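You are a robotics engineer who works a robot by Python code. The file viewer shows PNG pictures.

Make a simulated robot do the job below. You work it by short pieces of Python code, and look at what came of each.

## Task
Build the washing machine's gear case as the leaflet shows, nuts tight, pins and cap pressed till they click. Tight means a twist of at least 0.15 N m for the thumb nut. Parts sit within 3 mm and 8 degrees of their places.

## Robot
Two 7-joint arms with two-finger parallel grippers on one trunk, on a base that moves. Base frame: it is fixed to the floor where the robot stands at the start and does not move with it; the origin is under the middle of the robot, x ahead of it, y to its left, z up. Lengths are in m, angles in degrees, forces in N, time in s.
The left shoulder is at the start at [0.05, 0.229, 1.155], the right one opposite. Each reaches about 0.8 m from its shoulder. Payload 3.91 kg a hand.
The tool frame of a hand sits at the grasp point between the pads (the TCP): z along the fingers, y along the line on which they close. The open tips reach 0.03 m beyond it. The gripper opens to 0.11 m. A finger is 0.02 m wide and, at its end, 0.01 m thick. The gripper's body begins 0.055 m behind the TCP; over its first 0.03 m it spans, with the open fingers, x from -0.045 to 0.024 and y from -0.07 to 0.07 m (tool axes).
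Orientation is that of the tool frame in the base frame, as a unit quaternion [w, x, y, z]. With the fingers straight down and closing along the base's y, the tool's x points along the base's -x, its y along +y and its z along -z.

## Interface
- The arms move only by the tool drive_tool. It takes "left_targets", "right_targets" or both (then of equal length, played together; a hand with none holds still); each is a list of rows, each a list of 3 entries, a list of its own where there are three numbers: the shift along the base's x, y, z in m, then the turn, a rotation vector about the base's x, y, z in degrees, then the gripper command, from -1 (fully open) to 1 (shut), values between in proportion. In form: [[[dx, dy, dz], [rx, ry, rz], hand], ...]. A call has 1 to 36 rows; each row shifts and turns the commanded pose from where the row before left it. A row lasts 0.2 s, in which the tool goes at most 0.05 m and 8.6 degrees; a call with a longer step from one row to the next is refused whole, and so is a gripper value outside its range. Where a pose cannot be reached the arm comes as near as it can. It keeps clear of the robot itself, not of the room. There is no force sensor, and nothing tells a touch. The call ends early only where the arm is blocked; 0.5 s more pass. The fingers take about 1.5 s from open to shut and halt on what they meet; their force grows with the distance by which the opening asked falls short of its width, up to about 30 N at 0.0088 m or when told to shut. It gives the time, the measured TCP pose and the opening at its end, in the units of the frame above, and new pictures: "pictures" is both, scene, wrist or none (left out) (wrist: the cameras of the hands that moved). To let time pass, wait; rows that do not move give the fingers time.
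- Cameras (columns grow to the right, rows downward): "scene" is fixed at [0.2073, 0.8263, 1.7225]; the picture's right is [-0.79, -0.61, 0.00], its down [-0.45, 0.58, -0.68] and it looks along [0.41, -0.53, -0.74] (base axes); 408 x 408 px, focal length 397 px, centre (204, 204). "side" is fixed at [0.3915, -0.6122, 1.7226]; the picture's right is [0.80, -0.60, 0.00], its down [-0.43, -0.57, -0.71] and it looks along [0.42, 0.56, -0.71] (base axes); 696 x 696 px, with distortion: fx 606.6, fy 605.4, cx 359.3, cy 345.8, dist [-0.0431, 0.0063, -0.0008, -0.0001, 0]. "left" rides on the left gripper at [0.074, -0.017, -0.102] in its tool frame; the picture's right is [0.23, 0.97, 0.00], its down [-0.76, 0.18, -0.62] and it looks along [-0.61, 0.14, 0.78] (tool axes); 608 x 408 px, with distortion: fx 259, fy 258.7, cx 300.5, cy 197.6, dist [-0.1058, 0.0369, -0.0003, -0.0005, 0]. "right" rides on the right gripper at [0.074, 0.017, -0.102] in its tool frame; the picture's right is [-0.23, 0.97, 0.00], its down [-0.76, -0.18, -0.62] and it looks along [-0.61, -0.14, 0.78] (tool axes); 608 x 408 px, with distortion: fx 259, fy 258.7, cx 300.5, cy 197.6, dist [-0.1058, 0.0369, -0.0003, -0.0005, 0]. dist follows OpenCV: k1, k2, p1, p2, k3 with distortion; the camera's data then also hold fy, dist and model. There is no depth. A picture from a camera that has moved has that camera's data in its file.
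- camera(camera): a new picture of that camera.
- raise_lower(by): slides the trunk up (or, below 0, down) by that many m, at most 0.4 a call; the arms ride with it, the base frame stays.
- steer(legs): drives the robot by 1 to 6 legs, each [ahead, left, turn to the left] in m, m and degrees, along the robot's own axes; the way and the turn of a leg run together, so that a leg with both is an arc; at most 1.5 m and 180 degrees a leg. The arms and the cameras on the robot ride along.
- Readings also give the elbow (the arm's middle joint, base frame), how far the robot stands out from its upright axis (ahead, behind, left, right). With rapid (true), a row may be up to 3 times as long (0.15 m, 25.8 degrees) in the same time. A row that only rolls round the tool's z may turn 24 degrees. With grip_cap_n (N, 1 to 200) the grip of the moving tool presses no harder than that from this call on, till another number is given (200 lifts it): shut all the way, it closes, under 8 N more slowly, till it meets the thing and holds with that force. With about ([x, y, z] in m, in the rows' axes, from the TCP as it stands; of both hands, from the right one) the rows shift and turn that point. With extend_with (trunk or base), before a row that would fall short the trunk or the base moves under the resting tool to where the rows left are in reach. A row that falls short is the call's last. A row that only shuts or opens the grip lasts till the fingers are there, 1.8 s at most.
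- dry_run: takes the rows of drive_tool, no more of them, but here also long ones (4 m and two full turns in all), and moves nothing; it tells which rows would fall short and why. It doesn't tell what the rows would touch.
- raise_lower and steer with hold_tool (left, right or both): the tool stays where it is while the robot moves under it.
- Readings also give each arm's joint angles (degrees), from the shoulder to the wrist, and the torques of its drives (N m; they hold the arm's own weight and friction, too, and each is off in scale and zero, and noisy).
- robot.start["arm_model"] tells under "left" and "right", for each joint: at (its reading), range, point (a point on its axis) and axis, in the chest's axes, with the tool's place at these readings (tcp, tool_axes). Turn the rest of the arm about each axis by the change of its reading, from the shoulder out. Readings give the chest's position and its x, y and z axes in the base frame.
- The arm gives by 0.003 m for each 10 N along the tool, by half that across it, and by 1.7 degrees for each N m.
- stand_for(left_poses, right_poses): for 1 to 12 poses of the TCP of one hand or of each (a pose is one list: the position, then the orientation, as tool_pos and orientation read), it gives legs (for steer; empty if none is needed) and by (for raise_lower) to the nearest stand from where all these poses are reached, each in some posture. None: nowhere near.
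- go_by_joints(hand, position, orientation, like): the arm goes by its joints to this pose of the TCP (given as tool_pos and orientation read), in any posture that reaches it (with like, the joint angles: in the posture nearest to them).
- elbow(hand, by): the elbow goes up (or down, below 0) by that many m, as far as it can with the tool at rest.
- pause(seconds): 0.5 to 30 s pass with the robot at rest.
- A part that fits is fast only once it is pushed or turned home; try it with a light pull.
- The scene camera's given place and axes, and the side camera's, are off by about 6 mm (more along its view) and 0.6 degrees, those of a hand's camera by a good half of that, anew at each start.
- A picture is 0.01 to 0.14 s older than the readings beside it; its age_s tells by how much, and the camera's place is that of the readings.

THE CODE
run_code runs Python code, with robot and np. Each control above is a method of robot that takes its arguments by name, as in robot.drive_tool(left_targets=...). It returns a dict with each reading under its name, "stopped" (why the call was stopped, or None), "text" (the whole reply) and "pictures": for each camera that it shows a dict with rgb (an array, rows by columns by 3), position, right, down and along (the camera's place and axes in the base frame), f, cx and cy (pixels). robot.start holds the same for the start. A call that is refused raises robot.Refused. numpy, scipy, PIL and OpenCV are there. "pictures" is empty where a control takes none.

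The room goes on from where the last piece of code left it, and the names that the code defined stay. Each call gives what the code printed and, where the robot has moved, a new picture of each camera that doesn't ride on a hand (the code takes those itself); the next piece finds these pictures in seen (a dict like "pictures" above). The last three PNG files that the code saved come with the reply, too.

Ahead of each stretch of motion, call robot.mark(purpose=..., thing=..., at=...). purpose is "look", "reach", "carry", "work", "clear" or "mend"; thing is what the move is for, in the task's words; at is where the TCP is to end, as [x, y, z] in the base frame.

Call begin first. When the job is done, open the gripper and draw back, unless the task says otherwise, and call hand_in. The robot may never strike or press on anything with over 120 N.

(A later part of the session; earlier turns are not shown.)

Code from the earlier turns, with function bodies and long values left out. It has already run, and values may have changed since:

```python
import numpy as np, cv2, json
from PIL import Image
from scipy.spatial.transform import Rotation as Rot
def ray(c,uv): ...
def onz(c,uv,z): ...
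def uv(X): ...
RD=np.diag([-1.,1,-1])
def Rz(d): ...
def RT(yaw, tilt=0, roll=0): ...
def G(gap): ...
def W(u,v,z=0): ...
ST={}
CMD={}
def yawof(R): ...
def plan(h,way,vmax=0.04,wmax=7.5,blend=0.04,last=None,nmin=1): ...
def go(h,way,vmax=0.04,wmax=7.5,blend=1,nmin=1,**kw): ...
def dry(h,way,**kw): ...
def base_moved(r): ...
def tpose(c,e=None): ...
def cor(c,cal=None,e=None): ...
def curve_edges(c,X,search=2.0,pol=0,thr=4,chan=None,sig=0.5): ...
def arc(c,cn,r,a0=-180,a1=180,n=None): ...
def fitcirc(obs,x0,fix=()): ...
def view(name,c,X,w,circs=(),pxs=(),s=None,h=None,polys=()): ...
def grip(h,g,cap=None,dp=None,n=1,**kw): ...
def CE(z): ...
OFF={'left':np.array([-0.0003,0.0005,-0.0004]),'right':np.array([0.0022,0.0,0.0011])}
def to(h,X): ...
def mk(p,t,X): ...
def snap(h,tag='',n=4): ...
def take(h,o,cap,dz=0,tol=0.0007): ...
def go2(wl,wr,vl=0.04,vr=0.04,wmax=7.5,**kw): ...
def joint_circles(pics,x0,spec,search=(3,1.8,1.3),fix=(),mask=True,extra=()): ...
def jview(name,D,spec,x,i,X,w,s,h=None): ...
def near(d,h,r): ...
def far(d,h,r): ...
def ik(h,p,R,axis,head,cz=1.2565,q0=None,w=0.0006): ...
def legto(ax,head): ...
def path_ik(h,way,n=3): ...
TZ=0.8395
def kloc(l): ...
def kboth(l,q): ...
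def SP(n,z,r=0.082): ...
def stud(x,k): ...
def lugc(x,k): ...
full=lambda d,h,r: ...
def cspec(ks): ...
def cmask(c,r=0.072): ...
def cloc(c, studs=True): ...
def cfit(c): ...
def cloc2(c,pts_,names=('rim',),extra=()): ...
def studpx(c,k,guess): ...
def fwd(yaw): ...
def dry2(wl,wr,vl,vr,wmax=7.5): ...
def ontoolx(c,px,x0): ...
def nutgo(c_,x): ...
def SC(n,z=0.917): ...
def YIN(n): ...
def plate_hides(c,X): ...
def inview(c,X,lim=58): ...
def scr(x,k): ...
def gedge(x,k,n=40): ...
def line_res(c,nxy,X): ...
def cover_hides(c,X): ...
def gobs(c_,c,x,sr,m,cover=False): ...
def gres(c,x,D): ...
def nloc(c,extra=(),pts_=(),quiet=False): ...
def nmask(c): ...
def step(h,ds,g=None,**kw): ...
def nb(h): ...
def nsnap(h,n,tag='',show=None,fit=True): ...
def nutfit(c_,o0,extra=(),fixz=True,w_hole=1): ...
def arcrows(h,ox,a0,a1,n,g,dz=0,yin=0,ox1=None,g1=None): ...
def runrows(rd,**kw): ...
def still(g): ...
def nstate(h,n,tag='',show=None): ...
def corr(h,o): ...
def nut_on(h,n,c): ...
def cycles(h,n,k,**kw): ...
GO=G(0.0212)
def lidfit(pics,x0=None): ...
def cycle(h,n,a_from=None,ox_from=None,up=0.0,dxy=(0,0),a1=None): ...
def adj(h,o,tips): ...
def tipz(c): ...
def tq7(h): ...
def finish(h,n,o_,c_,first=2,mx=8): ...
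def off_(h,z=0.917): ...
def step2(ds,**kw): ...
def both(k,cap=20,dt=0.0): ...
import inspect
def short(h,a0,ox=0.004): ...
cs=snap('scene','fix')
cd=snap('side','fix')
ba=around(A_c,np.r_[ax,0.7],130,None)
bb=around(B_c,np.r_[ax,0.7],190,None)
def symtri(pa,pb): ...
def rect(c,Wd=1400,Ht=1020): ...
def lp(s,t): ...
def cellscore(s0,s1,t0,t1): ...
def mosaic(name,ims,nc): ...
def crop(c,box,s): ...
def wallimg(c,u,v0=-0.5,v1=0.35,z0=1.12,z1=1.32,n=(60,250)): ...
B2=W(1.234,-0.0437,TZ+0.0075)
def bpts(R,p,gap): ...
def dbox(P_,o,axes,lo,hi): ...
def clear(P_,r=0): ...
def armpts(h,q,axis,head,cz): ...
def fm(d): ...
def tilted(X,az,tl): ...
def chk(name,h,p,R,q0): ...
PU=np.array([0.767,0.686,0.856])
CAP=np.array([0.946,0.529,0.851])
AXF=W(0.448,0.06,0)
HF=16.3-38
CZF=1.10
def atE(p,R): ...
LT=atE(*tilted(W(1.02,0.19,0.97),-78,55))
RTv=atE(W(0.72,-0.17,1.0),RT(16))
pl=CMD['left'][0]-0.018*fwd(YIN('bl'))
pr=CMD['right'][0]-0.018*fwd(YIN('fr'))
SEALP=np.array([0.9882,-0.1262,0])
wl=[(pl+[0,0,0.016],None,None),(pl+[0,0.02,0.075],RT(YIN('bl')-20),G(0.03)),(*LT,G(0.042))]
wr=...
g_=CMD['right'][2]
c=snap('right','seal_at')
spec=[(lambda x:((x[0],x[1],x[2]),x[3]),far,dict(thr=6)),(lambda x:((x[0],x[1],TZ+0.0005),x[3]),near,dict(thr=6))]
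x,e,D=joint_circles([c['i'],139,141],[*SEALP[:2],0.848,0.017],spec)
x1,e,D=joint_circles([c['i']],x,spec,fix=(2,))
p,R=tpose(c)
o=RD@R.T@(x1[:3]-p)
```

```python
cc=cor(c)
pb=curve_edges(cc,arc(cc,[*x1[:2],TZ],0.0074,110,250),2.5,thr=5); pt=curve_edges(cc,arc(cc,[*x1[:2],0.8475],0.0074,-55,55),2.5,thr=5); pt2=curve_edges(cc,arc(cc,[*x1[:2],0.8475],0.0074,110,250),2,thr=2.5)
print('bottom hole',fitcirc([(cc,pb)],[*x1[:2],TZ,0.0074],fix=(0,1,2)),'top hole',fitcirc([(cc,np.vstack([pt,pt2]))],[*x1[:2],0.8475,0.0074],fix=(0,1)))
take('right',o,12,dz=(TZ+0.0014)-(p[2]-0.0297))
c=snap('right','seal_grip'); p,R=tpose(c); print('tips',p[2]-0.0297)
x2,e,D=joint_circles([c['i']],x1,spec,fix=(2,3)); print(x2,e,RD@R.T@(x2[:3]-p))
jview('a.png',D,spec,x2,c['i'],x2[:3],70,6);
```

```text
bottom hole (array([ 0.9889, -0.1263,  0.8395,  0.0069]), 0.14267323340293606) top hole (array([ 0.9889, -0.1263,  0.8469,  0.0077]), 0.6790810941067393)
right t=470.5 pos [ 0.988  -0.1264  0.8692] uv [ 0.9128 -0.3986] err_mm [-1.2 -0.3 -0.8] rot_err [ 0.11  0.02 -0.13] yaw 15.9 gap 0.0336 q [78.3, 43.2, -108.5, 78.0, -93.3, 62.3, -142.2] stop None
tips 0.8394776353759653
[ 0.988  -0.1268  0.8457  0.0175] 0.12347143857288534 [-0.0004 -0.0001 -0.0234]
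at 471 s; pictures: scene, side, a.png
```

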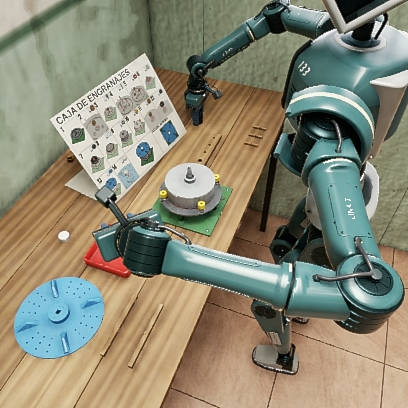

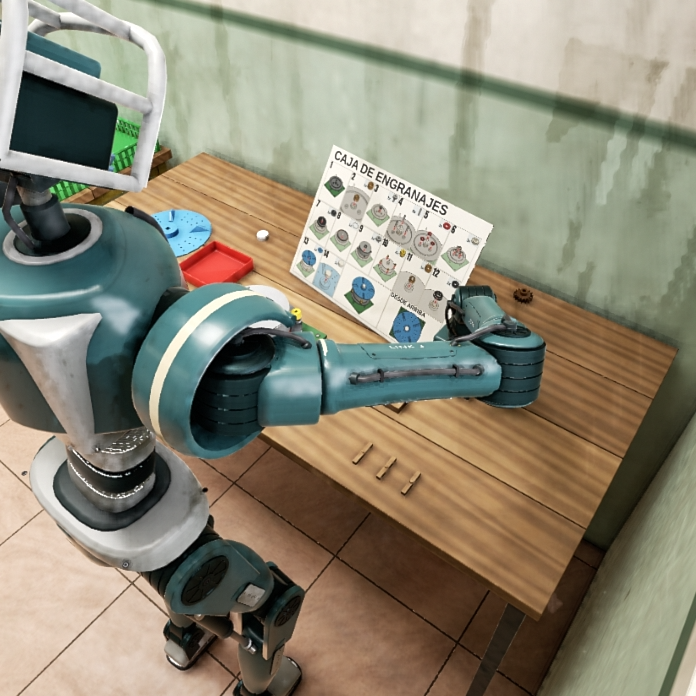

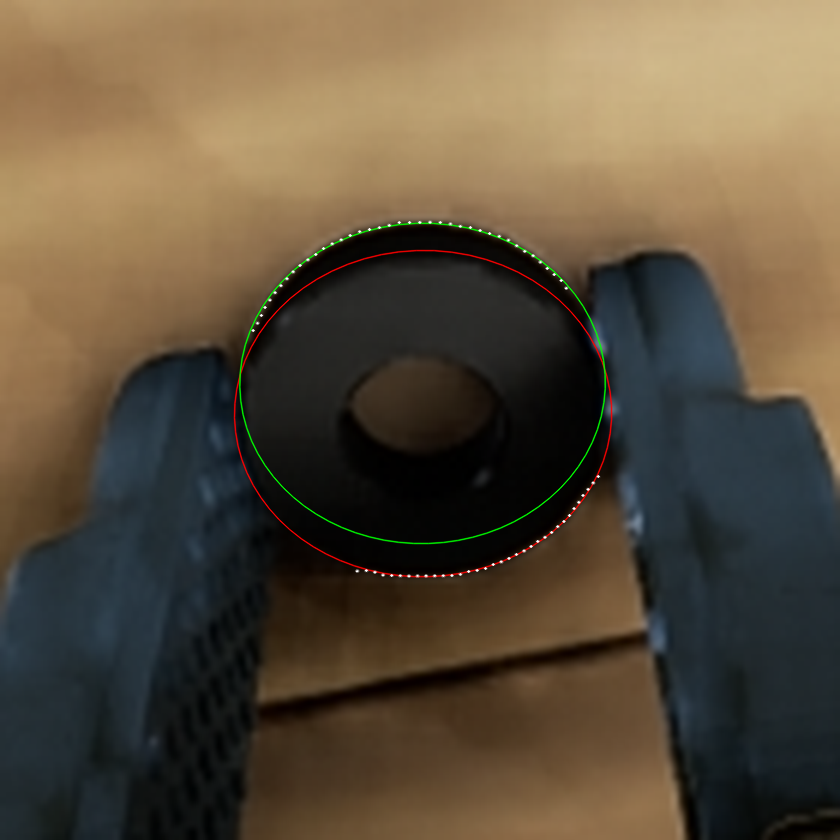

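```python
OSE=np.array([-0.0004,-0.0001,-0.0297])
AXF=W(0.446,0.06,0); RTv=atE(W(0.72,-0.17,1.0),RT(16))
mk('carry','seal',RTv[0])
go('right',[(CMD['right'][0]+[-0.005,0,0.05],None,None),(*RTv,None)],vmax=[0.025,0.045])
mk('reach','second bushing',W(1.01,0.21,1.15))
leg=legto(AXF,HF); print(leg); r=robot.steer(legs=[leg]); base_moved(r)
print(r['stopped'],ST['robot x, y, heading'],uv(np.r_[ST['robot x, y, heading'][:2],0]),ST['chest position'])
for h in('left','right'): print(h,uv(CMD[h][0]),ST[h+'_finger_gap'])
```

```text
right t=473.6 pos [0.7694 0.0897 1.1561] uv [ 0.7636 -0.1299] err_mm [ 0.3 -1.2  0.6] rot_err [-0.05  0.1   0.17] yaw 54.8 gap 0.0336 q [106.5, 19.0, -90.4, 108.6, -73.5, 89.7, -128.7] stop None
[-0.020231921709290245, 0.18660391073268653, -38.599999999999994]
stopped in leg 1: the robot was blocked (the scanner: something stands in the base's way); the commanded pose is now the measured one [0.4091, 0.1666, -18.4] [0.4394 0.0451 0.    ] [0.4078, 0.1653, 1.2575]
left [0.9967 0.225  1.15  ] 0.0409
right [ 0.7255 -0.1694  1.1565] 0.0336
at 480 s; pictures: scene, side
```

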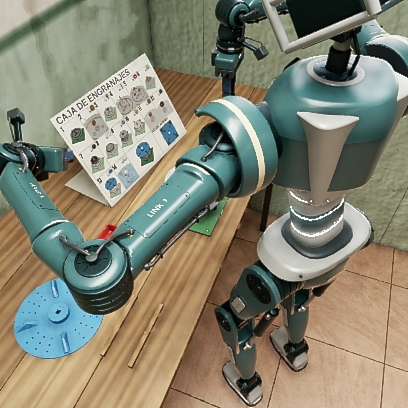

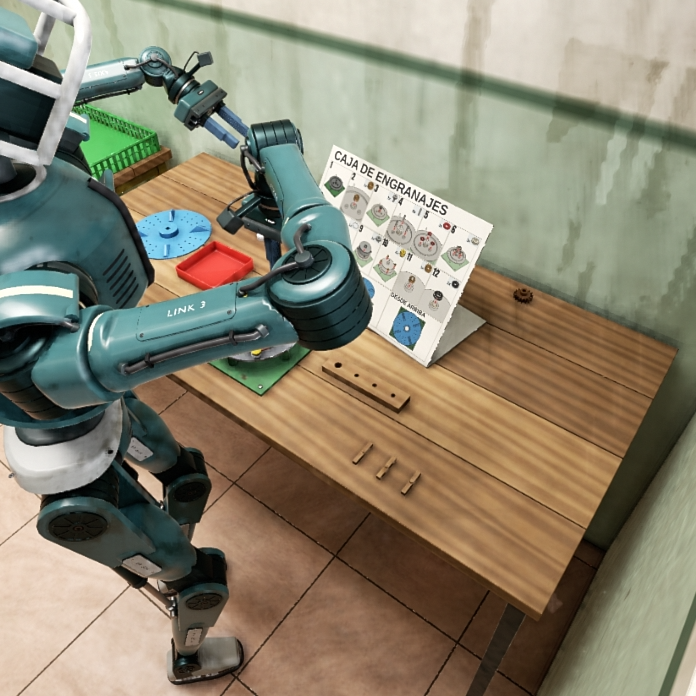

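```python
print(r['text'])
AXF=np.r_[ST['robot x, y, heading'][:2],0]; HF=ST['robot x, y, heading'][2]
for CZF in(1.10,1.06,1.03):
    for az,tl in((-78,55),(-74,55),(-75,60)):
        chk('grasp %.2f %d %d'%(CZF,az,tl),'left',*tilted(W(1.234,-0.0437,TZ+0.0035),az,tl),ST['left_joint angles']*np.array([0.8,0.5,1,0.5,1,1,1]))
    chk('  puls place','left',CE(1.025),RT(16),[77,82,-79,133,-48,53,-59]); chk('  seal over','right',CE(1.025),RT(10),ST['right_joint angles'])
```

```text
time_s: 480.1
left_tool_pos: [0.8935, 0.4957, 1.15]
left_orientation: [0.226, 0.775, -0.432, 0.403]
left_finger_gap: 0.0409
left_joint angles: [95.3, 114.6, -92.9, 109.2, -47.3, 56.5, -58.0]
left_joint torques: [1.78, -0.82, 7.28, -0.31, 0.53, -0.35, 0.05]
left_elbow: [0.5128, 0.6782, 1.2458]
right_tool_pos: [0.7439, 0.041, 1.1565]
right_orientation: [0.0, -0.171, 0.985, 0.0]
right_finger_gap: 0.0336
right_joint angles: [106.5, 19.1, -90.4, 108.7, -73.6, 89.7, -128.6]
right_joint torques: [12.54, 0.62, 6.22, -1.34, -0.03, 0.01, 0.0]
right_elbow: [0.6297, -0.2403, 1.3427]
trunk travel left (down, up): [-0.477, 0.026]
robot x, y, heading: [0.4091, 0.1666, -18.4]
stands out: [0.412, 0.295, 0.625, 0.362]
chest position: [0.4078, 0.1653, 1.2575]
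chest axes: [[0.9479, -0.3185, 0.0], [0.3185, 0.9479, 0.0], [0.0, 0.0, 1.0]]
stopped in leg 1: the robot was blocked (the scanner: something stands in the base's way); the commanded pose is now the measured one
grasp 1.10 -78 55 [ 76.  37. -83.  21. -37.  59. -82.] 0.0 elbow [0.91 0.2  1.04] wrist [1.2  0.13 0.98] d 0.607 arm {'board': 30, 'prop': 57, 'wall': 43, 'table': 54} hand {'board': 92, 'prop': 16, 'wall': 23, 'table': 3}
grasp 1.10 -74 55 [ 75.  42. -84.  33. -39.  50. -75.] 0.0 elbow [0.91 0.23 1.04] wrist [1.19 0.12 0.98] d 0.596 arm {'board': 31, 'prop': 47, 'wall': 52, 'table': 50} hand {'board': 88, 'prop': 11, 'wall': 27, 'table': 3}
grasp 1.10 -75 60 [ 72.  42. -80.  31. -33.  51. -82.] 0.0 elbow [0.91 0.23 1.03] wrist [1.19 0.14 0.96] d 0.598 arm {'board': 42, 'prop': 55, 'wall': 52, 'table': 39} hand {'board': 90, 'prop': 16, 'wall': 28, 'table': 3}
  puls place [108.  47. -84. 129. -68.  97. -61.] 0.0 elbow [0.91 0.26 1.17] wrist [ 0.78 -0.01  1.21] d 0.299 arm {'board': 246, 'prop': 286, 'wall': 349, 'table': 216} hand {'board': 235, 'prop': 289, 'wall': 477, 'table': 156}
  seal over [ 110.  -11.  -87.   86.  -71.   91. -111.] 0.0 elbow [ 0.62 -0.26  1.2 ] wrist [ 0.78 -0.01  1.21] d 0.473 arm {'board': 270, 'prop': 298, 'wall': 477, 'table': 216} hand {'board': 237, 'prop': 291, 'wall': 474, 'table': 156}
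grasp 1.06 -78 55 [ 80.  41. -85.  29. -39.  57. -75.] 0.0 elbow [0.92 0.22 1.02] wrist [1.2  0.13 0.98] d 0.601 arm {'board': 35, 'prop': 54, 'wall': 43, 'table': 52} hand {'board': 92, 'prop': 16, 'wall': 23, 'table': 3}
grasp 1.06 -74 55 [ 79.  45. -86.  38. -42.  50. -69.] 0.0 elbow [0.91 0.24 1.02] wrist [1.19 0.13 0.97] d 0.59 arm {'board': 37, 'prop': 49, 'wall': 52, 'table': 43} hand {'board': 88, 'prop': 11, 'wall': 27, 'table': 3}
grasp 1.06 -75 60 [ 76.  46. -82.  38. -36.  50. -75.] 0.0 elbow [0.92 0.25 1.01] wrist [1.19 0.14 0.96] d 0.59 arm {'board': 48, 'prop': 56, 'wall': 53, 'table': 37} hand {'board': 90, 'prop': 16, 'wall': 28, 'table': 3}
  puls place [113.  46. -81. 125. -62. 100. -62.] 0.0 elbow [0.9  0.26 1.15] wrist [ 0.78 -0.01  1.22] d 0.317 arm {'board': 243, 'prop': 286, 'wall': 355, 'table': 176} hand {'board': 235, 'prop': 289, 'wall': 477, 'table': 156}
  seal over [ 114.  -11.  -83.   83.  -67.   95. -113.] 0.0 elbow [ 0.62 -0.26  1.18] wrist [ 0.77 -0.01  1.22] d 0.483 arm {'board': 275, 'prop': 302, 'wall': 480, 'table': 176} hand {'board': 237, 'prop': 291, 'wall': 474, 'table': 156}
grasp 1.03 -78 55 [ 83.  43. -86.  32. -41.  58. -71.] 0.0 elbow [0.92 0.23 1.  ] wrist [1.2  0.13 0.98] d 0.597 arm {'board': 42, 'prop': 58, 'wall': 43, 'table': 48} hand {'board': 92, 'prop': 16, 'wall': 23, 'table': 3}
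grasp 1.03 -74 55 [ 83.  46. -87.  41. -44.  51. -65.] 0.0 elbow [0.92 0.25 1.  ] wrist [1.18 0.12 0.98] d 0.585 arm {'board': 33, 'prop': 42, 'wall': 54, 'table': 48} hand {'board': 88, 'prop': 11, 'wall': 27, 'table': 3}
grasp 1.03 -75 60 [ 80.  47. -83.  41. -39.  51. -71.] 0.0 elbow [0.91 0.26 0.99] wrist [1.18 0.13 0.96] d 0.585 arm {'board': 44, 'prop': 49, 'wall': 54, 'table': 41} hand {'board': 90, 'prop': 16, 'wall': 28, 'table': 3}
  puls place [116.  45. -80. 122. -58. 103. -63.] 0.0 elbow [0.9  0.26 1.14] wrist [ 0.78 -0.01  1.21] d 0.331 arm {'board': 238, 'prop': 283, 'wall': 359, 'table': 146} hand {'board': 235, 'prop': 289, 'wall': 477, 'table': 156}
  seal over [ 117.  -11.  -81.   79.  -64.   97. -114.] 0.0 elbow [ 0.61 -0.25  1.17] wrist [ 0.78 -0.01  1.22] d 0.496 arm {'board': 273, 'prop': 299, 'wall': 477, 'table': 146} hand {'board': 237, 'prop': 291, 'wall': 474, 'table': 156}
at 480 s; pictures: none, as the robot has not moved
```

```python
mk('reach','second bushing',CMD['left'][0]-[0,0,0.195])
r=robot.raise_lower(by=-0.195); base_moved(r); print(r['stopped'],ST['chest position'],ST['robot x, y, heading'])
CZF=ST['chest position'][2]
for h in('left','right'): print(h,uv(CMD[h][0]),ST[h+'_finger_gap'],ST[h+'_elbow'])
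AZ,TLT=-74,58
GB=tilted(W(1.234,-0.0437,TZ+0.0035),AZ,TLT); fa=fwd(AZ+16.3)
way=[(GB[0]-0.19*fa+[0,0,0.06],GB[1],G(0.04)),(GB[0]-0.05*fa+[0,0,0.016],None,None)]
dry('left',way+[(GB[0],None,None)]); path_ik('left',way+[(GB[0],None,None)],2)
rows,_=plan('left',way); p,R=CMD['left'][:2]
for rw in rows:
    p=p+rw[0]; R=Rot.from_rotvec(rw[1],degrees=True).as_matrix()@R; print(uv(p).round(3),fm(clear(bpts(R,p,0.04))))
```

```text
None [0.4066, 0.165, 1.0643] [0.4091, 0.1666, -18.4]
left [0.9967 0.2246 0.9563] 0.0409 [0.5174, 0.6772, 1.0518]
right [ 0.7255 -0.1698  0.9618] 0.0336 [0.6283, -0.2352, 1.1464]
12 rows: every row is in reach
1 [1.039 0.209 0.949] 122 [ 96. 106. -96. 101. -46.  54. -60.] 0.0 elbow uv [0.73 0.5  1.06]
3 [1.109 0.183 0.938] 122 [ 95.  92. -99.  85. -40.  52. -66.] 0.0 elbow uv [0.79 0.46 1.06]
5 [1.172 0.152 0.925] 122 [  92.   78. -100.   67.  -31.   53.  -74.] 0.0 elbow uv [0.85 0.41 1.06]
7 [1.197 0.086 0.903] 122 [  88.   67. -100.   60.  -29.   48.  -74.] 0.0 elbow uv [0.88 0.36 1.06]
9 [1.217 0.017 0.881] 122 [ 85.  55. -99.  49. -27.  46. -75.] 0.0 elbow uv [0.91 0.3  1.04]
11 [ 1.228 -0.024  0.867] 122 [ 82.  46. -98.  39. -25.  47. -76.] 0.0 elbow uv [0.91 0.24 1.03]
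[1.008 0.221 0.954] {'board': 109, 'prop': 223, 'wall': 248, 'table': 90}
[1.036 0.21  0.95 ] {'board': 90, 'prop': 205, 'wall': 219, 'table': 86}
[1.07  0.197 0.944] {'board': 73, 'prop': 184, 'wall': 186, 'table': 80}
[1.104 0.185 0.939] {'board': 69, 'prop': 163, 'wall': 152, 'table': 75}
[1.138 0.173 0.933] {'board': 80, 'prop': 146, 'wall': 119, 'table': 70}
[1.167 0.157 0.927] {'board': 94, 'prop': 133, 'wall': 89, 'table': 63}
[1.184 0.13  0.918] {'board': 80, 'prop': 109, 'wall': 72, 'table': 54}
[1.194 0.096 0.907] {'board': 67, 'prop': 78, 'wall': 63, 'table': 43}
[1.203 0.063 0.896] {'board': 64, 'prop': 50, 'wall': 53, 'table': 32}
[1.212 0.035 0.886] {'board': 61, 'prop': 36, 'wall': 45, 'table': 23}
[1.215 0.024 0.883] {'board': 64, 'prop': 36, 'wall': 42, 'table': 19}
at 483 s; pictures: scene, side
```

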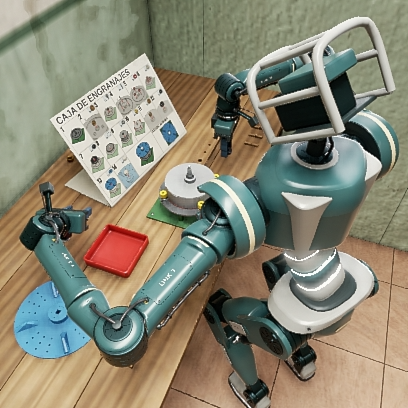

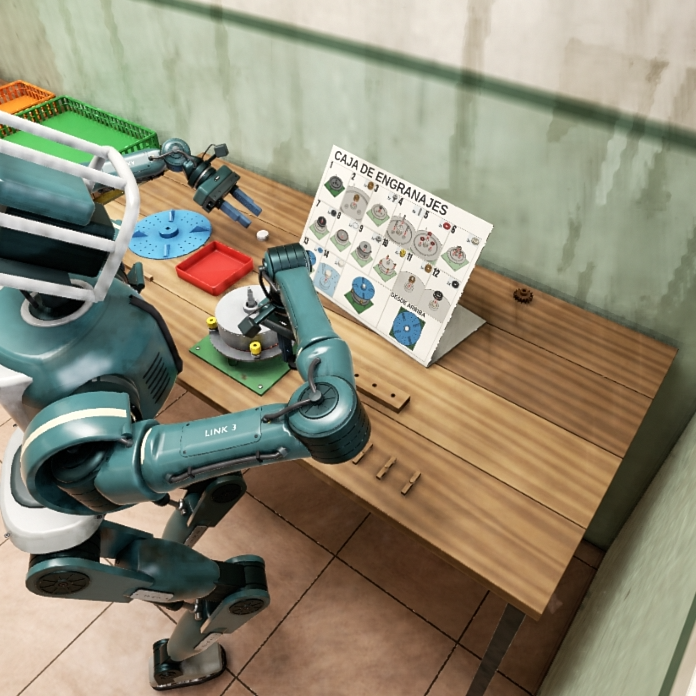

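```python
mk('reach','second bushing',GB[0])
go('left',way,vmax=[0.04,0.03])
c=snap('left','b2_pre'); cc=cor(c); print(c['i'],uv(ST['left_elbow']),ST['chest position'])
HB=0.0115
specB=[(lambda x:((x[0],x[1],x[2]),x[3]),far,dict(thr=5)),(lambda x:((x[0],x[1],TZ+0.0004),x[3]),near,dict(thr=5))]
im=view(None,cc,B2,45,[[*B2[:2],TZ,0.011],[*B2[:2],TZ+HB,0.011]],s=9)
Image.fromarray(im).save('b.png'); Image.fromarray(crop(c,(0,0,608,408),2)).save('a.png')
```

```text
left t=486.2 pos [1.1595 0.3651 0.8817] uv [1.2154 0.025 ] err_mm [ 0.3  1.4 -1.2] rot_err [0.17 0.33 0.02] yaw 122.3 gap 0.0409 q [85.3, 56.8, -99.6, 50.9, -26.7, 46.3, -74.8] stop None
283 [0.9047 0.3027 1.0435] [0.4078, 0.1657, 1.0617]
at 486 s; pictures: scene, side, b.png, a.png
```

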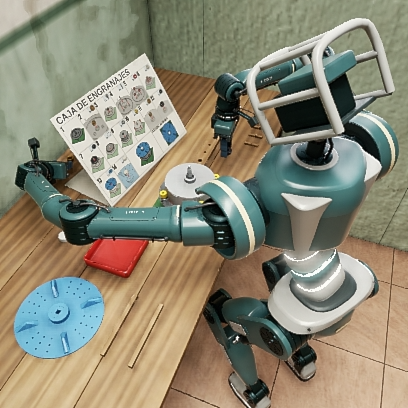

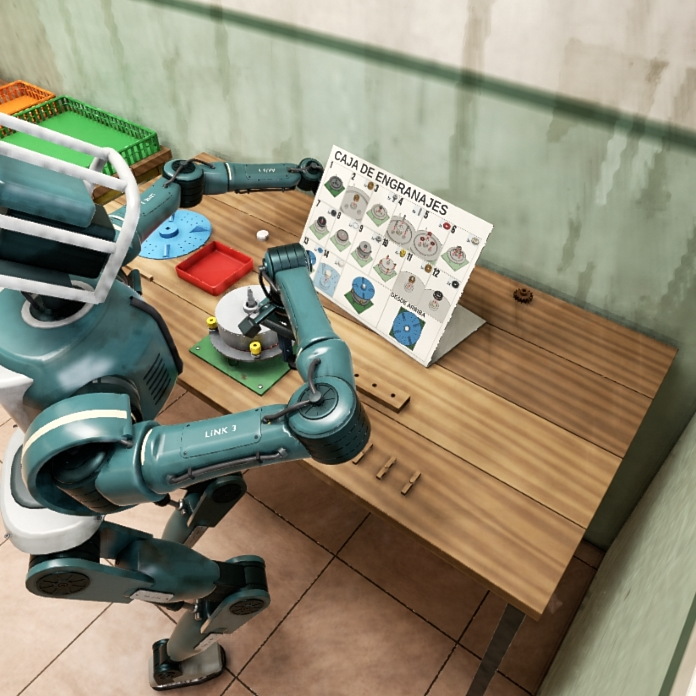

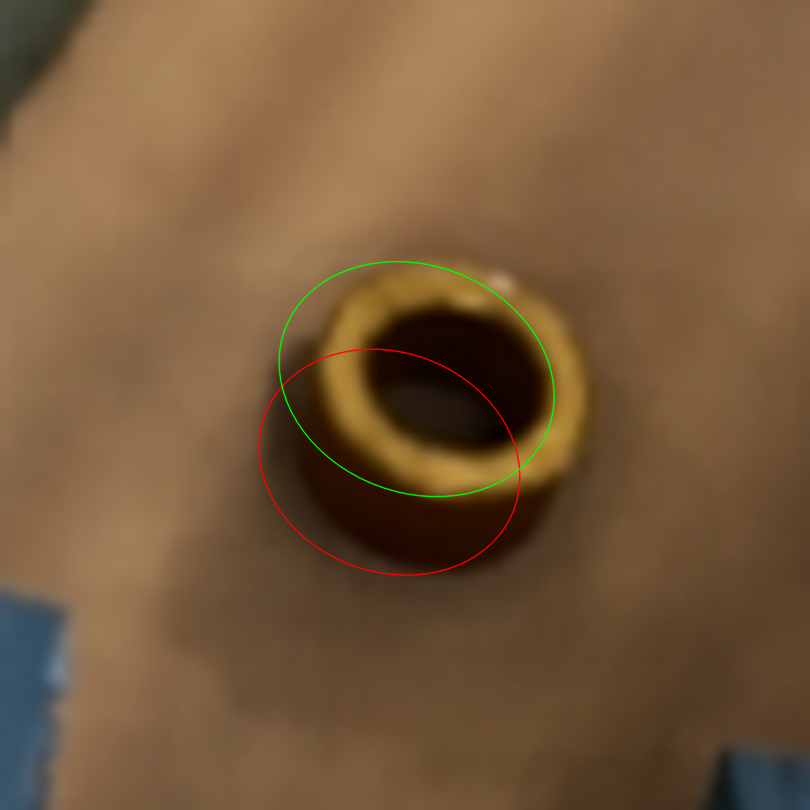

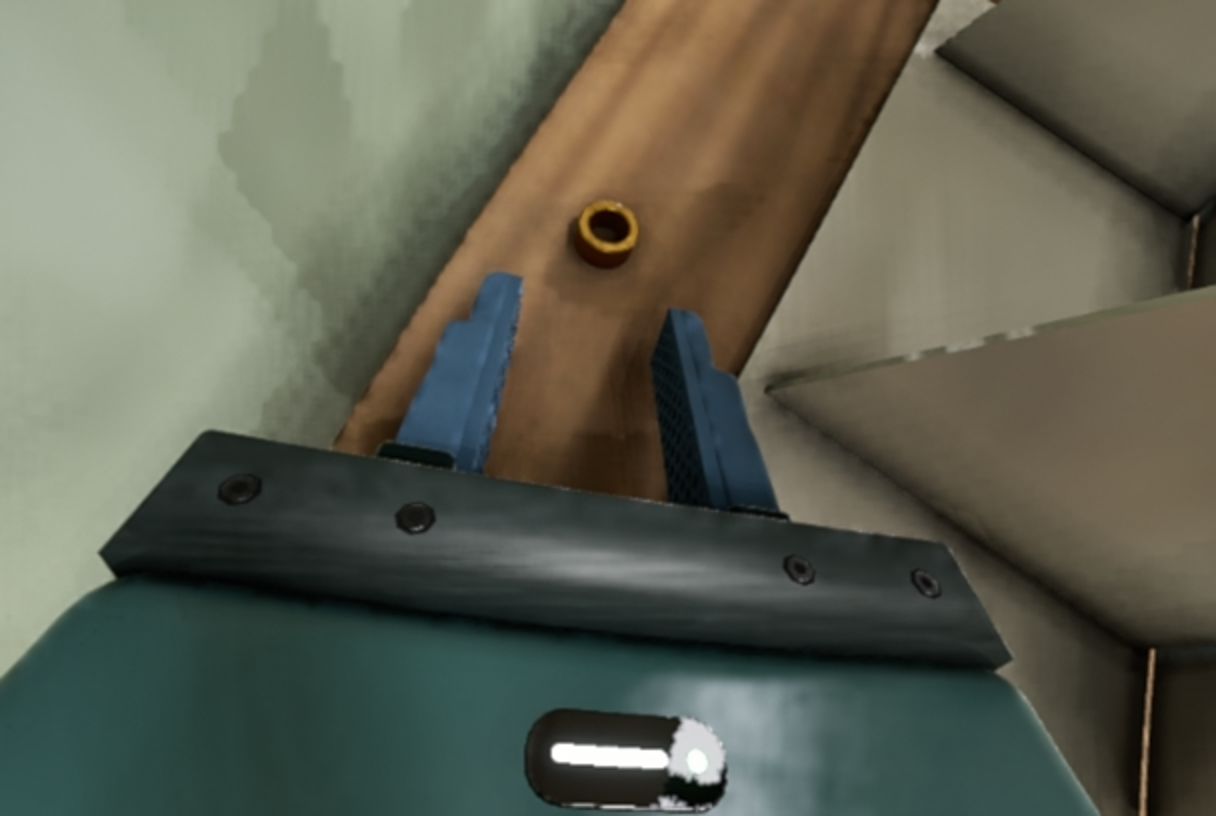

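```python
g0=onz(cc,(765/2,388/2),TZ+0.002); g1=onz(cc,(1150/2,648/2),TZ+0.002); print(uv(g0),uv(g1))
gd=(g1-g0)/np.linalg.norm(g1-g0); gn=np.cross(gd,[0,0,1]); o_,v_=ray(cc,(1214/2,285/2)); g2=o_+v_*((g0-o_)@gn)/(v_@gn); print('upper point of rear edge',uv(g2))
x0=[*onz(cc,(607/2,227/2),TZ+HB)[:2],TZ+HB,0.011]
specB=[(lambda x:((x[0],x[1],x[2]),x[3]),full,dict(thr=5,chan=(0.6,0.6,-1.2))),(lambda x:((x[0],x[1],TZ+0.0004),x[3]),near,dict(thr=4)),(lambda x:((x[0],x[1],x[2]),x[4]),full,dict(thr=8))]
x,e,D=joint_circles([c['i']],x0+[0.0075],specB,search=(2,1.4)); print(x,e,uv(x[:3])); jview('b.png',D,specB,x,c['i'],x[:3],35,12)
p,R=tpose(c); OFF['left']=p-c['cp']; print(OFF['left'],np.degrees(Rot.from_matrix(R@c['cR'].T).as_rotvec()))
GB=tilted(np.r_[x[:2],TZ+0.0035]+0.0005*fa,AZ,TLT); P_=bpts(GB[1],GB[0],0.04); print(fm(clear(P_)))
e_=(g2-g0)/np.linalg.norm(g2-g0); d_=P_-g0; print('to gusset edge',np.linalg.norm(d_-np.outer(d_@e_,e_),axis=1).min())
q=chk('grasp','left',*GB,ST['left_joint angles'])
```

```text
[ 1.1559 -0.019   0.8415] [0.9756 0.0081 0.8415]
upper point of rear edge [ 1.1257 -0.0145  0.9506]
[1.1944 0.3025 0.8512 0.0108 0.0074] 0.11837088355925063 [ 1.2313 -0.0449  0.8512]
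[ 0.0002  0.0011 -0.0015] [ 0.1378  0.2769 -0.0498]
{'board': 87, 'prop': 10, 'wall': 31, 'table': 3}
to gusset edge 0.028462063971400976
grasp [ 83.  46. -99.  40. -25.  46. -76.] 0.0 elbow [0.92 0.25 1.03] wrist [1.18 0.13 0.97] d 0.587 arm {'board': 39, 'prop': 48, 'wall': 55, 'table': 45} hand {'board': 87, 'prop': 10, 'wall': 31, 'table': 3}
at 486 s; pictures: b.png
```

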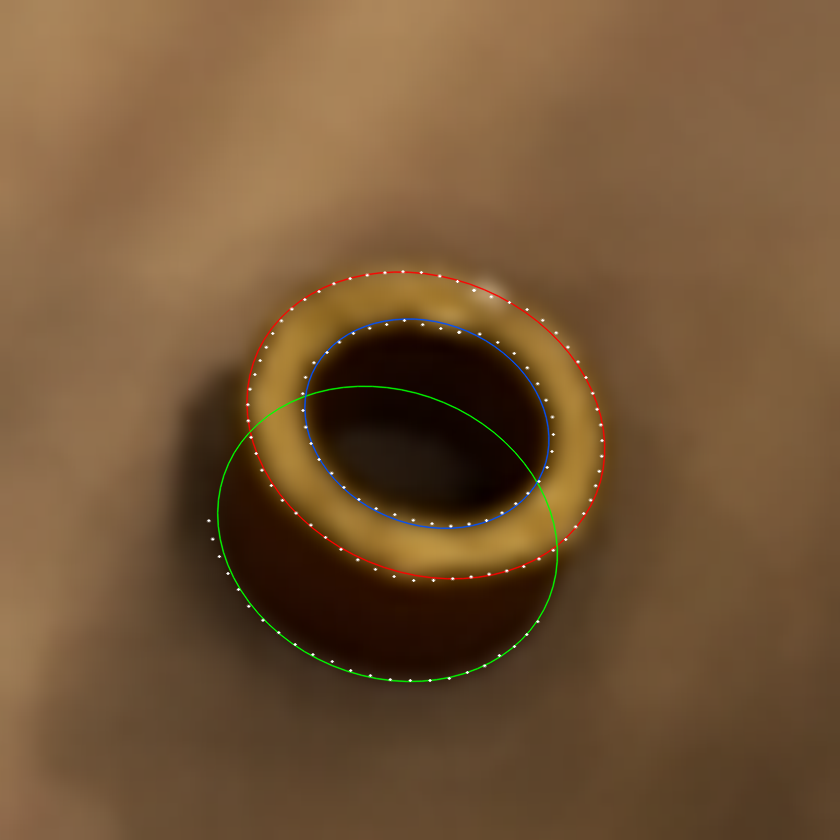

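```python
XB=x.copy()
go('left',[(to('left',GB[0]+[0,0,0.001]),None,G(0.036))],vmax=0.018)
c=snap('left','b2_at'); cc=cor(c); p,R=tpose(c)
x,e,D=joint_circles([c['i']],XB,specB,search=(3,2,1.4),fix=(2,)); print(x,e); jview('b.png',D,specB,x,c['i'],x[:3],70,6)
corner=p+0.0297*R[:,2]-0.0096*R[:,0]; d_=corner-np.r_[x[:2],TZ]; print('corner ahead of the axis',d_@fa,'left',d_@np.cross([0,0,1],fa),'up',d_[2],ST['chest position'])
```

```text
left t=487.5 pos [1.1837 0.3185 0.8684] uv [ 1.2255 -0.0265] err_mm [-0.   0.5 -1. ] rot_err [-0.33 -0.04 -0.03] yaw 122.3 gap 0.0372 q [82.7, 47.0, -97.8, 41.0, -25.8, 46.1, -75.5] stop None
[1.1939 0.3022 0.8512 0.0108 0.0076] 0.11669685298929931
corner ahead of the axis 0.0013366103528058334 left 3.2293322497527236e-05 up 0.00535652484319582 [0.4079, 0.1656, 1.0617]
at 488 s; pictures: scene, side, b.png
```

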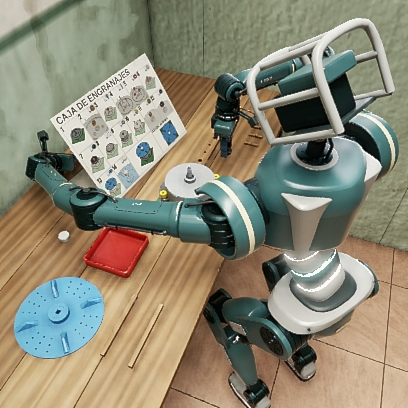

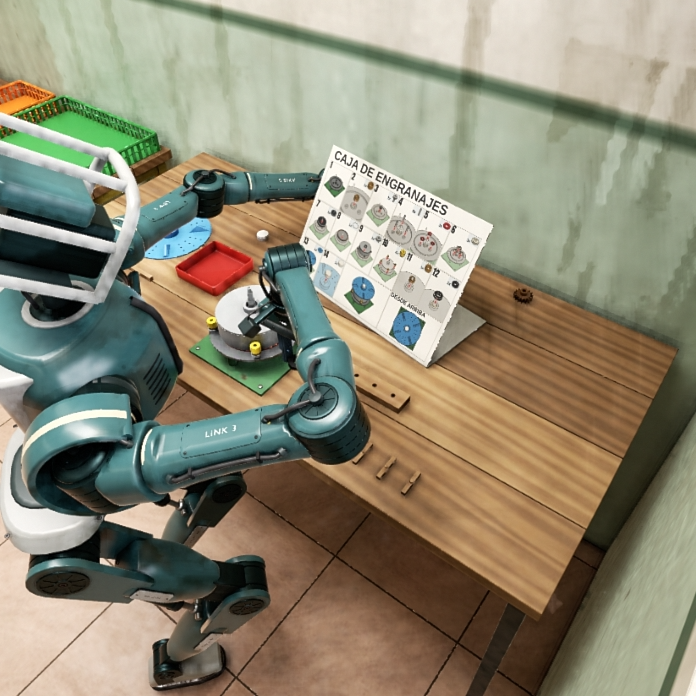

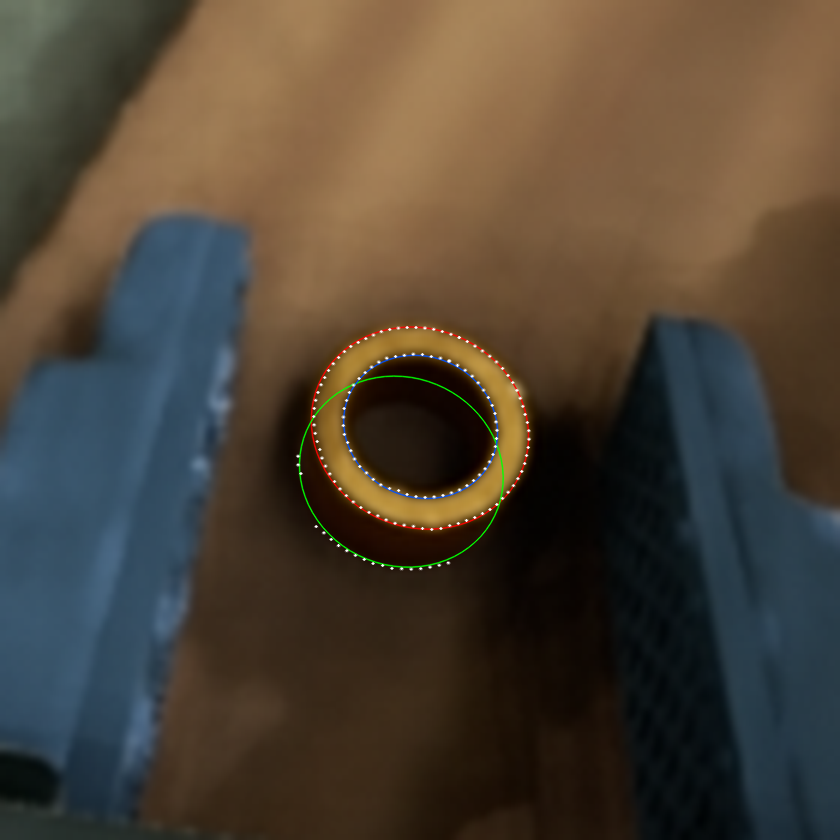

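```python
grip('left',1,cap=12,dp=-0.0005*fa+[0,0,-0.002])
c=snap('left','b2_grip'); cc=cor(c); p,R=tpose(c)
specT=[specB[0],specB[2]]
x,e,D=joint_circles([c['i']],x,specT,search=(3,2,1.4),fix=(2,)); print(x,e); jview('b.png',D,specB,x,c['i'],x[:3],50,8)
corner=p+0.0297*R[:,2]-0.0096*R[:,0]; d_=corner-np.r_[x[:2],TZ]; print('corner ahead of the axis',d_@fa,'left',d_@np.cross([0,0,1],fa),'up',d_[2])
OB=R.T@(x[:3]-p); AB=R.T@np.array([0,0,1.]); print(OB,AB); cB=c
```

```text
left t=488.8 pos [1.1855 0.3201 0.8672] uv [ 1.2277 -0.0255] err_mm [ 2.1  1.7 -0.2] rot_err [-0.33 -0.04 -0.03] yaw 122.3 gap 0.021 q [82.4, 46.8, -97.5, 40.4, -25.6, 46.4, -76.0] stop None
[1.1958 0.3023 0.8512 0.0106 0.0077] 0.07194293356549956
corner ahead of the axis 0.00016661982224271845 left 3.412238835400734e-05 up 0.0038106306058822703
[-0.003   0.0001  0.0254] [ 0.8507  0.0028 -0.5256]
at 489 s; pictures: scene, side, b.png
```

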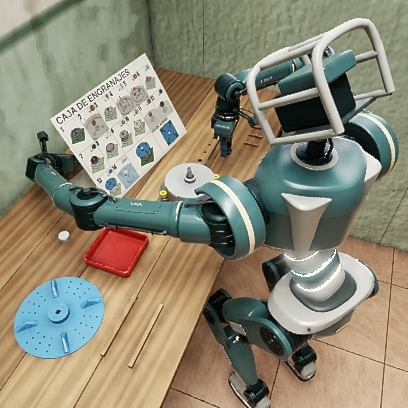

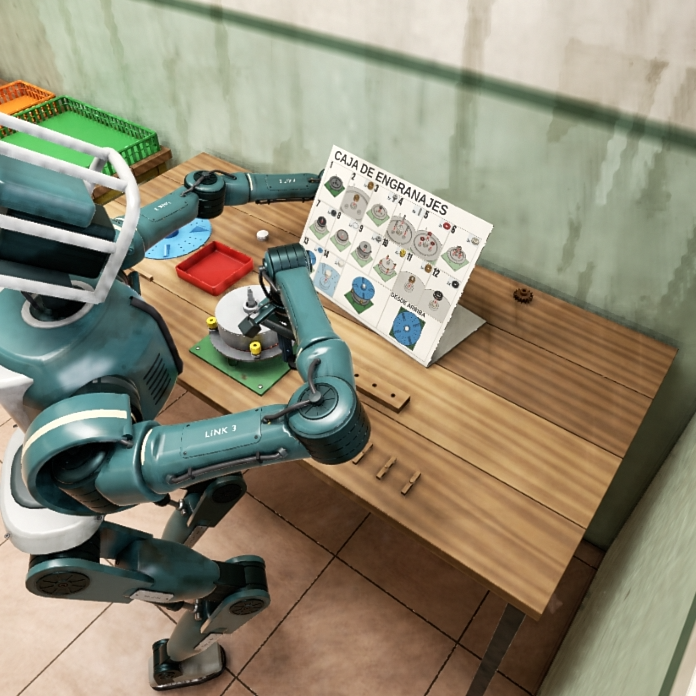

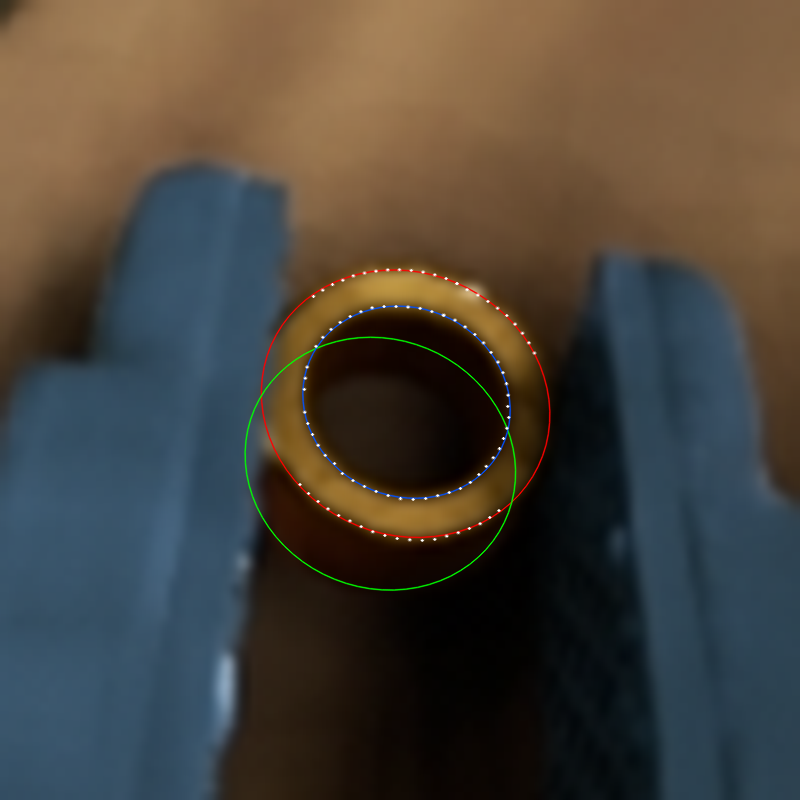

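```python
def bpose(X,az,tl=58):
    """pose that holds the bushing's top centre at X"""
    R=RT(az+16.3+180,-tl); return np.array(X)-R@OB,R
p0=CMD['left'][0]; AZP=-128
HOV=bpose(CE(1.011),AZP)
way=[(p0-0.04*fa+[0,0,0.022],None,None),(p0-0.19*fa+[-0.01,0,0.085],None,None),(*bpose(W(0.99,0.15,1.01),-95),None),(to('left',HOV[0]+[0,0,0.008]),HOV[1],None),(to('left',HOV[0]),None,None)]
VM=[0.022,0.04,0.045,0.04,0.012]
dry('left',way,vmax=VM); rows,_=plan('left',way,VM); p,R=CMD['left'][:2]; q=ST['left_joint angles']
for rw in rows:
    p=p+rw[0]; R=Rot.from_rotvec(rw[1],degrees=True).as_matrix()@R; q,e,el=ik('left',p,R,AXF,HF,CZF,q0=q); P_,a_=armpts('left',q,AXF,HF,CZF)
    print(uv(p+R@OB).round(3),q,e,fm(clear(bpts(R,p,0.022))),fm(clear(P_,0.045))['board'])
```

```text
20 rows: every row is in reach
[ 1.229 -0.04   0.855] [ 83.  48. -98.  43. -26.  46. -75.] 0.0 {'board': 82, 'prop': 14, 'wall': 33, 'table': 7} 43
[ 1.225 -0.024  0.864] [ 84.  52. -99.  47. -27.  45. -74.] 0.0 {'board': 72, 'prop': 29, 'wall': 37, 'table': 16} 60
[ 1.218 -0.003  0.875] [ 86.  56. -99.  52. -28.  45. -73.] 0.0 {'board': 58, 'prop': 38, 'wall': 44, 'table': 27} 64
[1.208 0.028 0.888] [  88.   62. -100.   58.  -30.   46.  -71.] 0.0 {'board': 51, 'prop': 44, 'wall': 54, 'table': 41} 66
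[1.196 0.061 0.903] [  90.   68. -100.   63.  -32.   48.  -70.] 0.0 {'board': 53, 'prop': 66, 'wall': 66, 'table': 55} 75
[1.184 0.094 0.917] [ 92.  74. -99.  67. -34.  50. -70.] 0.0 {'board': 61, 'prop': 96, 'wall': 78, 'table': 70} 96
[1.171 0.125 0.932] [ 94.  79. -98.  70. -35.  54. -69.] 0.0 {'board': 84, 'prop': 125, 'wall': 91, 'table': 84} 117
[1.142 0.141 0.947] [ 96.  85. -97.  76. -38.  57. -67.] 0.0 {'board': 68, 'prop': 137, 'wall': 117, 'table': 100} 135
[1.101 0.143 0.964] [ 98.  90. -95.  83. -39.  61. -66.] 0.0 {'board': 48, 'prop': 145, 'wall': 152, 'table': 117} 141
[1.06  0.146 0.981] [100.  94. -93.  90. -40.  66. -64.] 0.0 {'board': 53, 'prop': 152, 'wall': 188, 'table': 134} 146
[1.019 0.148 0.998] [101.  98. -91.  96. -40.  70. -63.] 0.0 {'board': 67, 'prop': 168, 'wall': 222, 'table': 151} 160
[0.982 0.14  1.009] [102. 100. -89. 102. -39.  73. -62.] 0.0 {'board': 87, 'prop': 182, 'wall': 249, 'table': 162} 166
[0.949 0.119 1.012] [102. 100. -89. 108. -38.  72. -61.] 0.0 {'board': 103, 'prop': 190, 'wall': 272, 'table': 165} 159
[0.918 0.095 1.014] [103.  99. -89. 113. -38.  71. -60.] 0.0 {'board': 120, 'prop': 195, 'wall': 294, 'table': 166} 157
[0.887 0.072 1.015] [103.  97. -89. 117. -37.  70. -58.] 0.0 {'board': 126, 'prop': 197, 'wall': 316, 'table': 168} 157
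[0.856 0.048 1.017] [103.  94. -89. 121. -36.  68. -57.] 0.0 {'board': 143, 'prop': 208, 'wall': 340, 'table': 169} 162
[0.825 0.025 1.018] [103.  90. -89. 125. -36.  65. -56.] 0.0 {'board': 162, 'prop': 216, 'wall': 363, 'table': 171} 174
[0.795 0.003 1.019] [103.  85. -88. 128. -35.  62. -54.] 0.0 {'board': 179, 'prop': 223, 'wall': 387, 'table': 172} 191
[ 0.779 -0.009  1.016] [103.  83. -88. 129. -36.  60. -54.] 0.0 {'board': 186, 'prop': 229, 'wall': 400, 'table': 168} 194
[ 0.778 -0.01   1.012] [102.  82. -89. 129. -36.  60. -55.] 0.0 {'board': 185, 'prop': 229, 'wall': 401, 'table': 165} 188
at 489 s; pictures: scene, side
```

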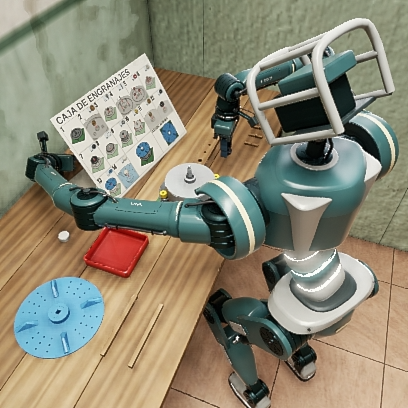

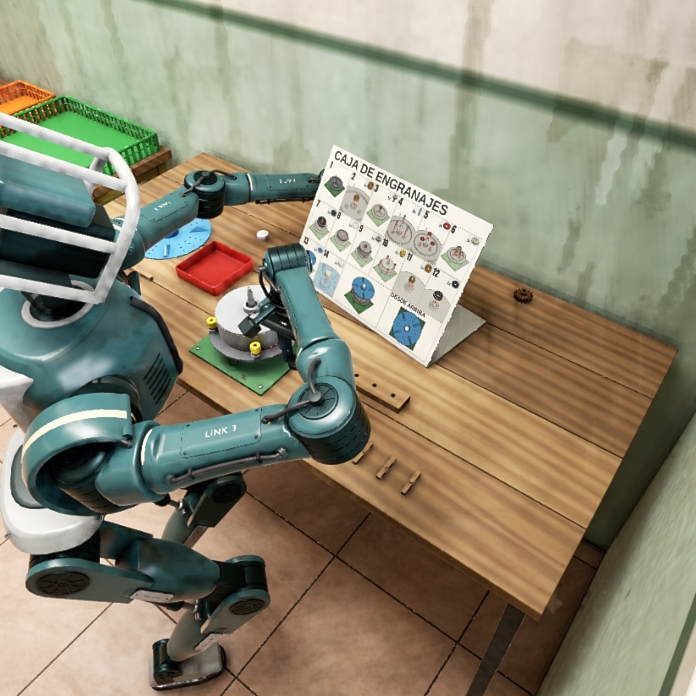

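```python
cr0=snap('right','shaft_side')
mk('carry','second bushing',HOV[0]); go('left',way,vmax=VM)
c=snap('left','b2_over'); cr=snap('right','b2_over'); print(c['i'],cr['i'],cr0['i'])
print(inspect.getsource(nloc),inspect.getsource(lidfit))
Image.fromarray(crop(c,(0,0,608,408),2)).save('a.png'); Image.fromarray(crop(cr,(0,0,608,408),2)).save('b.png')
```

```text
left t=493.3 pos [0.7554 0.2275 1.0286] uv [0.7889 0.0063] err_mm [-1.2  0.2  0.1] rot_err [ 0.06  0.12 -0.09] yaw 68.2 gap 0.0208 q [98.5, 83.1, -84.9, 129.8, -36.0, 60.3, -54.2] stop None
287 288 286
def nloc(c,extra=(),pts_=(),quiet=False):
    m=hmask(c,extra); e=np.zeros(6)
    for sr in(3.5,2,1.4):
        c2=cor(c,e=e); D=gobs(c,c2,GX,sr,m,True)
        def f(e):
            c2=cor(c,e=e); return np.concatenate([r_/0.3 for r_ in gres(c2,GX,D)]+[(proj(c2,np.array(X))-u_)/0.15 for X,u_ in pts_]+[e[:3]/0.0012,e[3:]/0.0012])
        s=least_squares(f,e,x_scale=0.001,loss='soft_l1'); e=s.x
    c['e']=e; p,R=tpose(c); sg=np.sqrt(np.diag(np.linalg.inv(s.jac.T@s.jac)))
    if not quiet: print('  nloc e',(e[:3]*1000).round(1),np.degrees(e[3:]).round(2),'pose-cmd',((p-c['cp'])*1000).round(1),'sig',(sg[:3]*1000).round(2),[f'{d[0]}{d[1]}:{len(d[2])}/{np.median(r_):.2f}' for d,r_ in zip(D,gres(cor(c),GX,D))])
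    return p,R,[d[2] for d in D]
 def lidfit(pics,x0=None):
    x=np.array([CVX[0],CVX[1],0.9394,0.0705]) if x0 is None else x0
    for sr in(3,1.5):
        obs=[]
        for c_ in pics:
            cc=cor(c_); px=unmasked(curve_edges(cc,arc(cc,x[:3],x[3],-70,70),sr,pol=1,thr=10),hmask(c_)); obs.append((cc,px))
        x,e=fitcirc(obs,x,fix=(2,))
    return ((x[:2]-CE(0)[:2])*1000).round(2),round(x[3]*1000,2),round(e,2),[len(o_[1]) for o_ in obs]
at 493 s; pictures: scene, side, a.png, b.png
```

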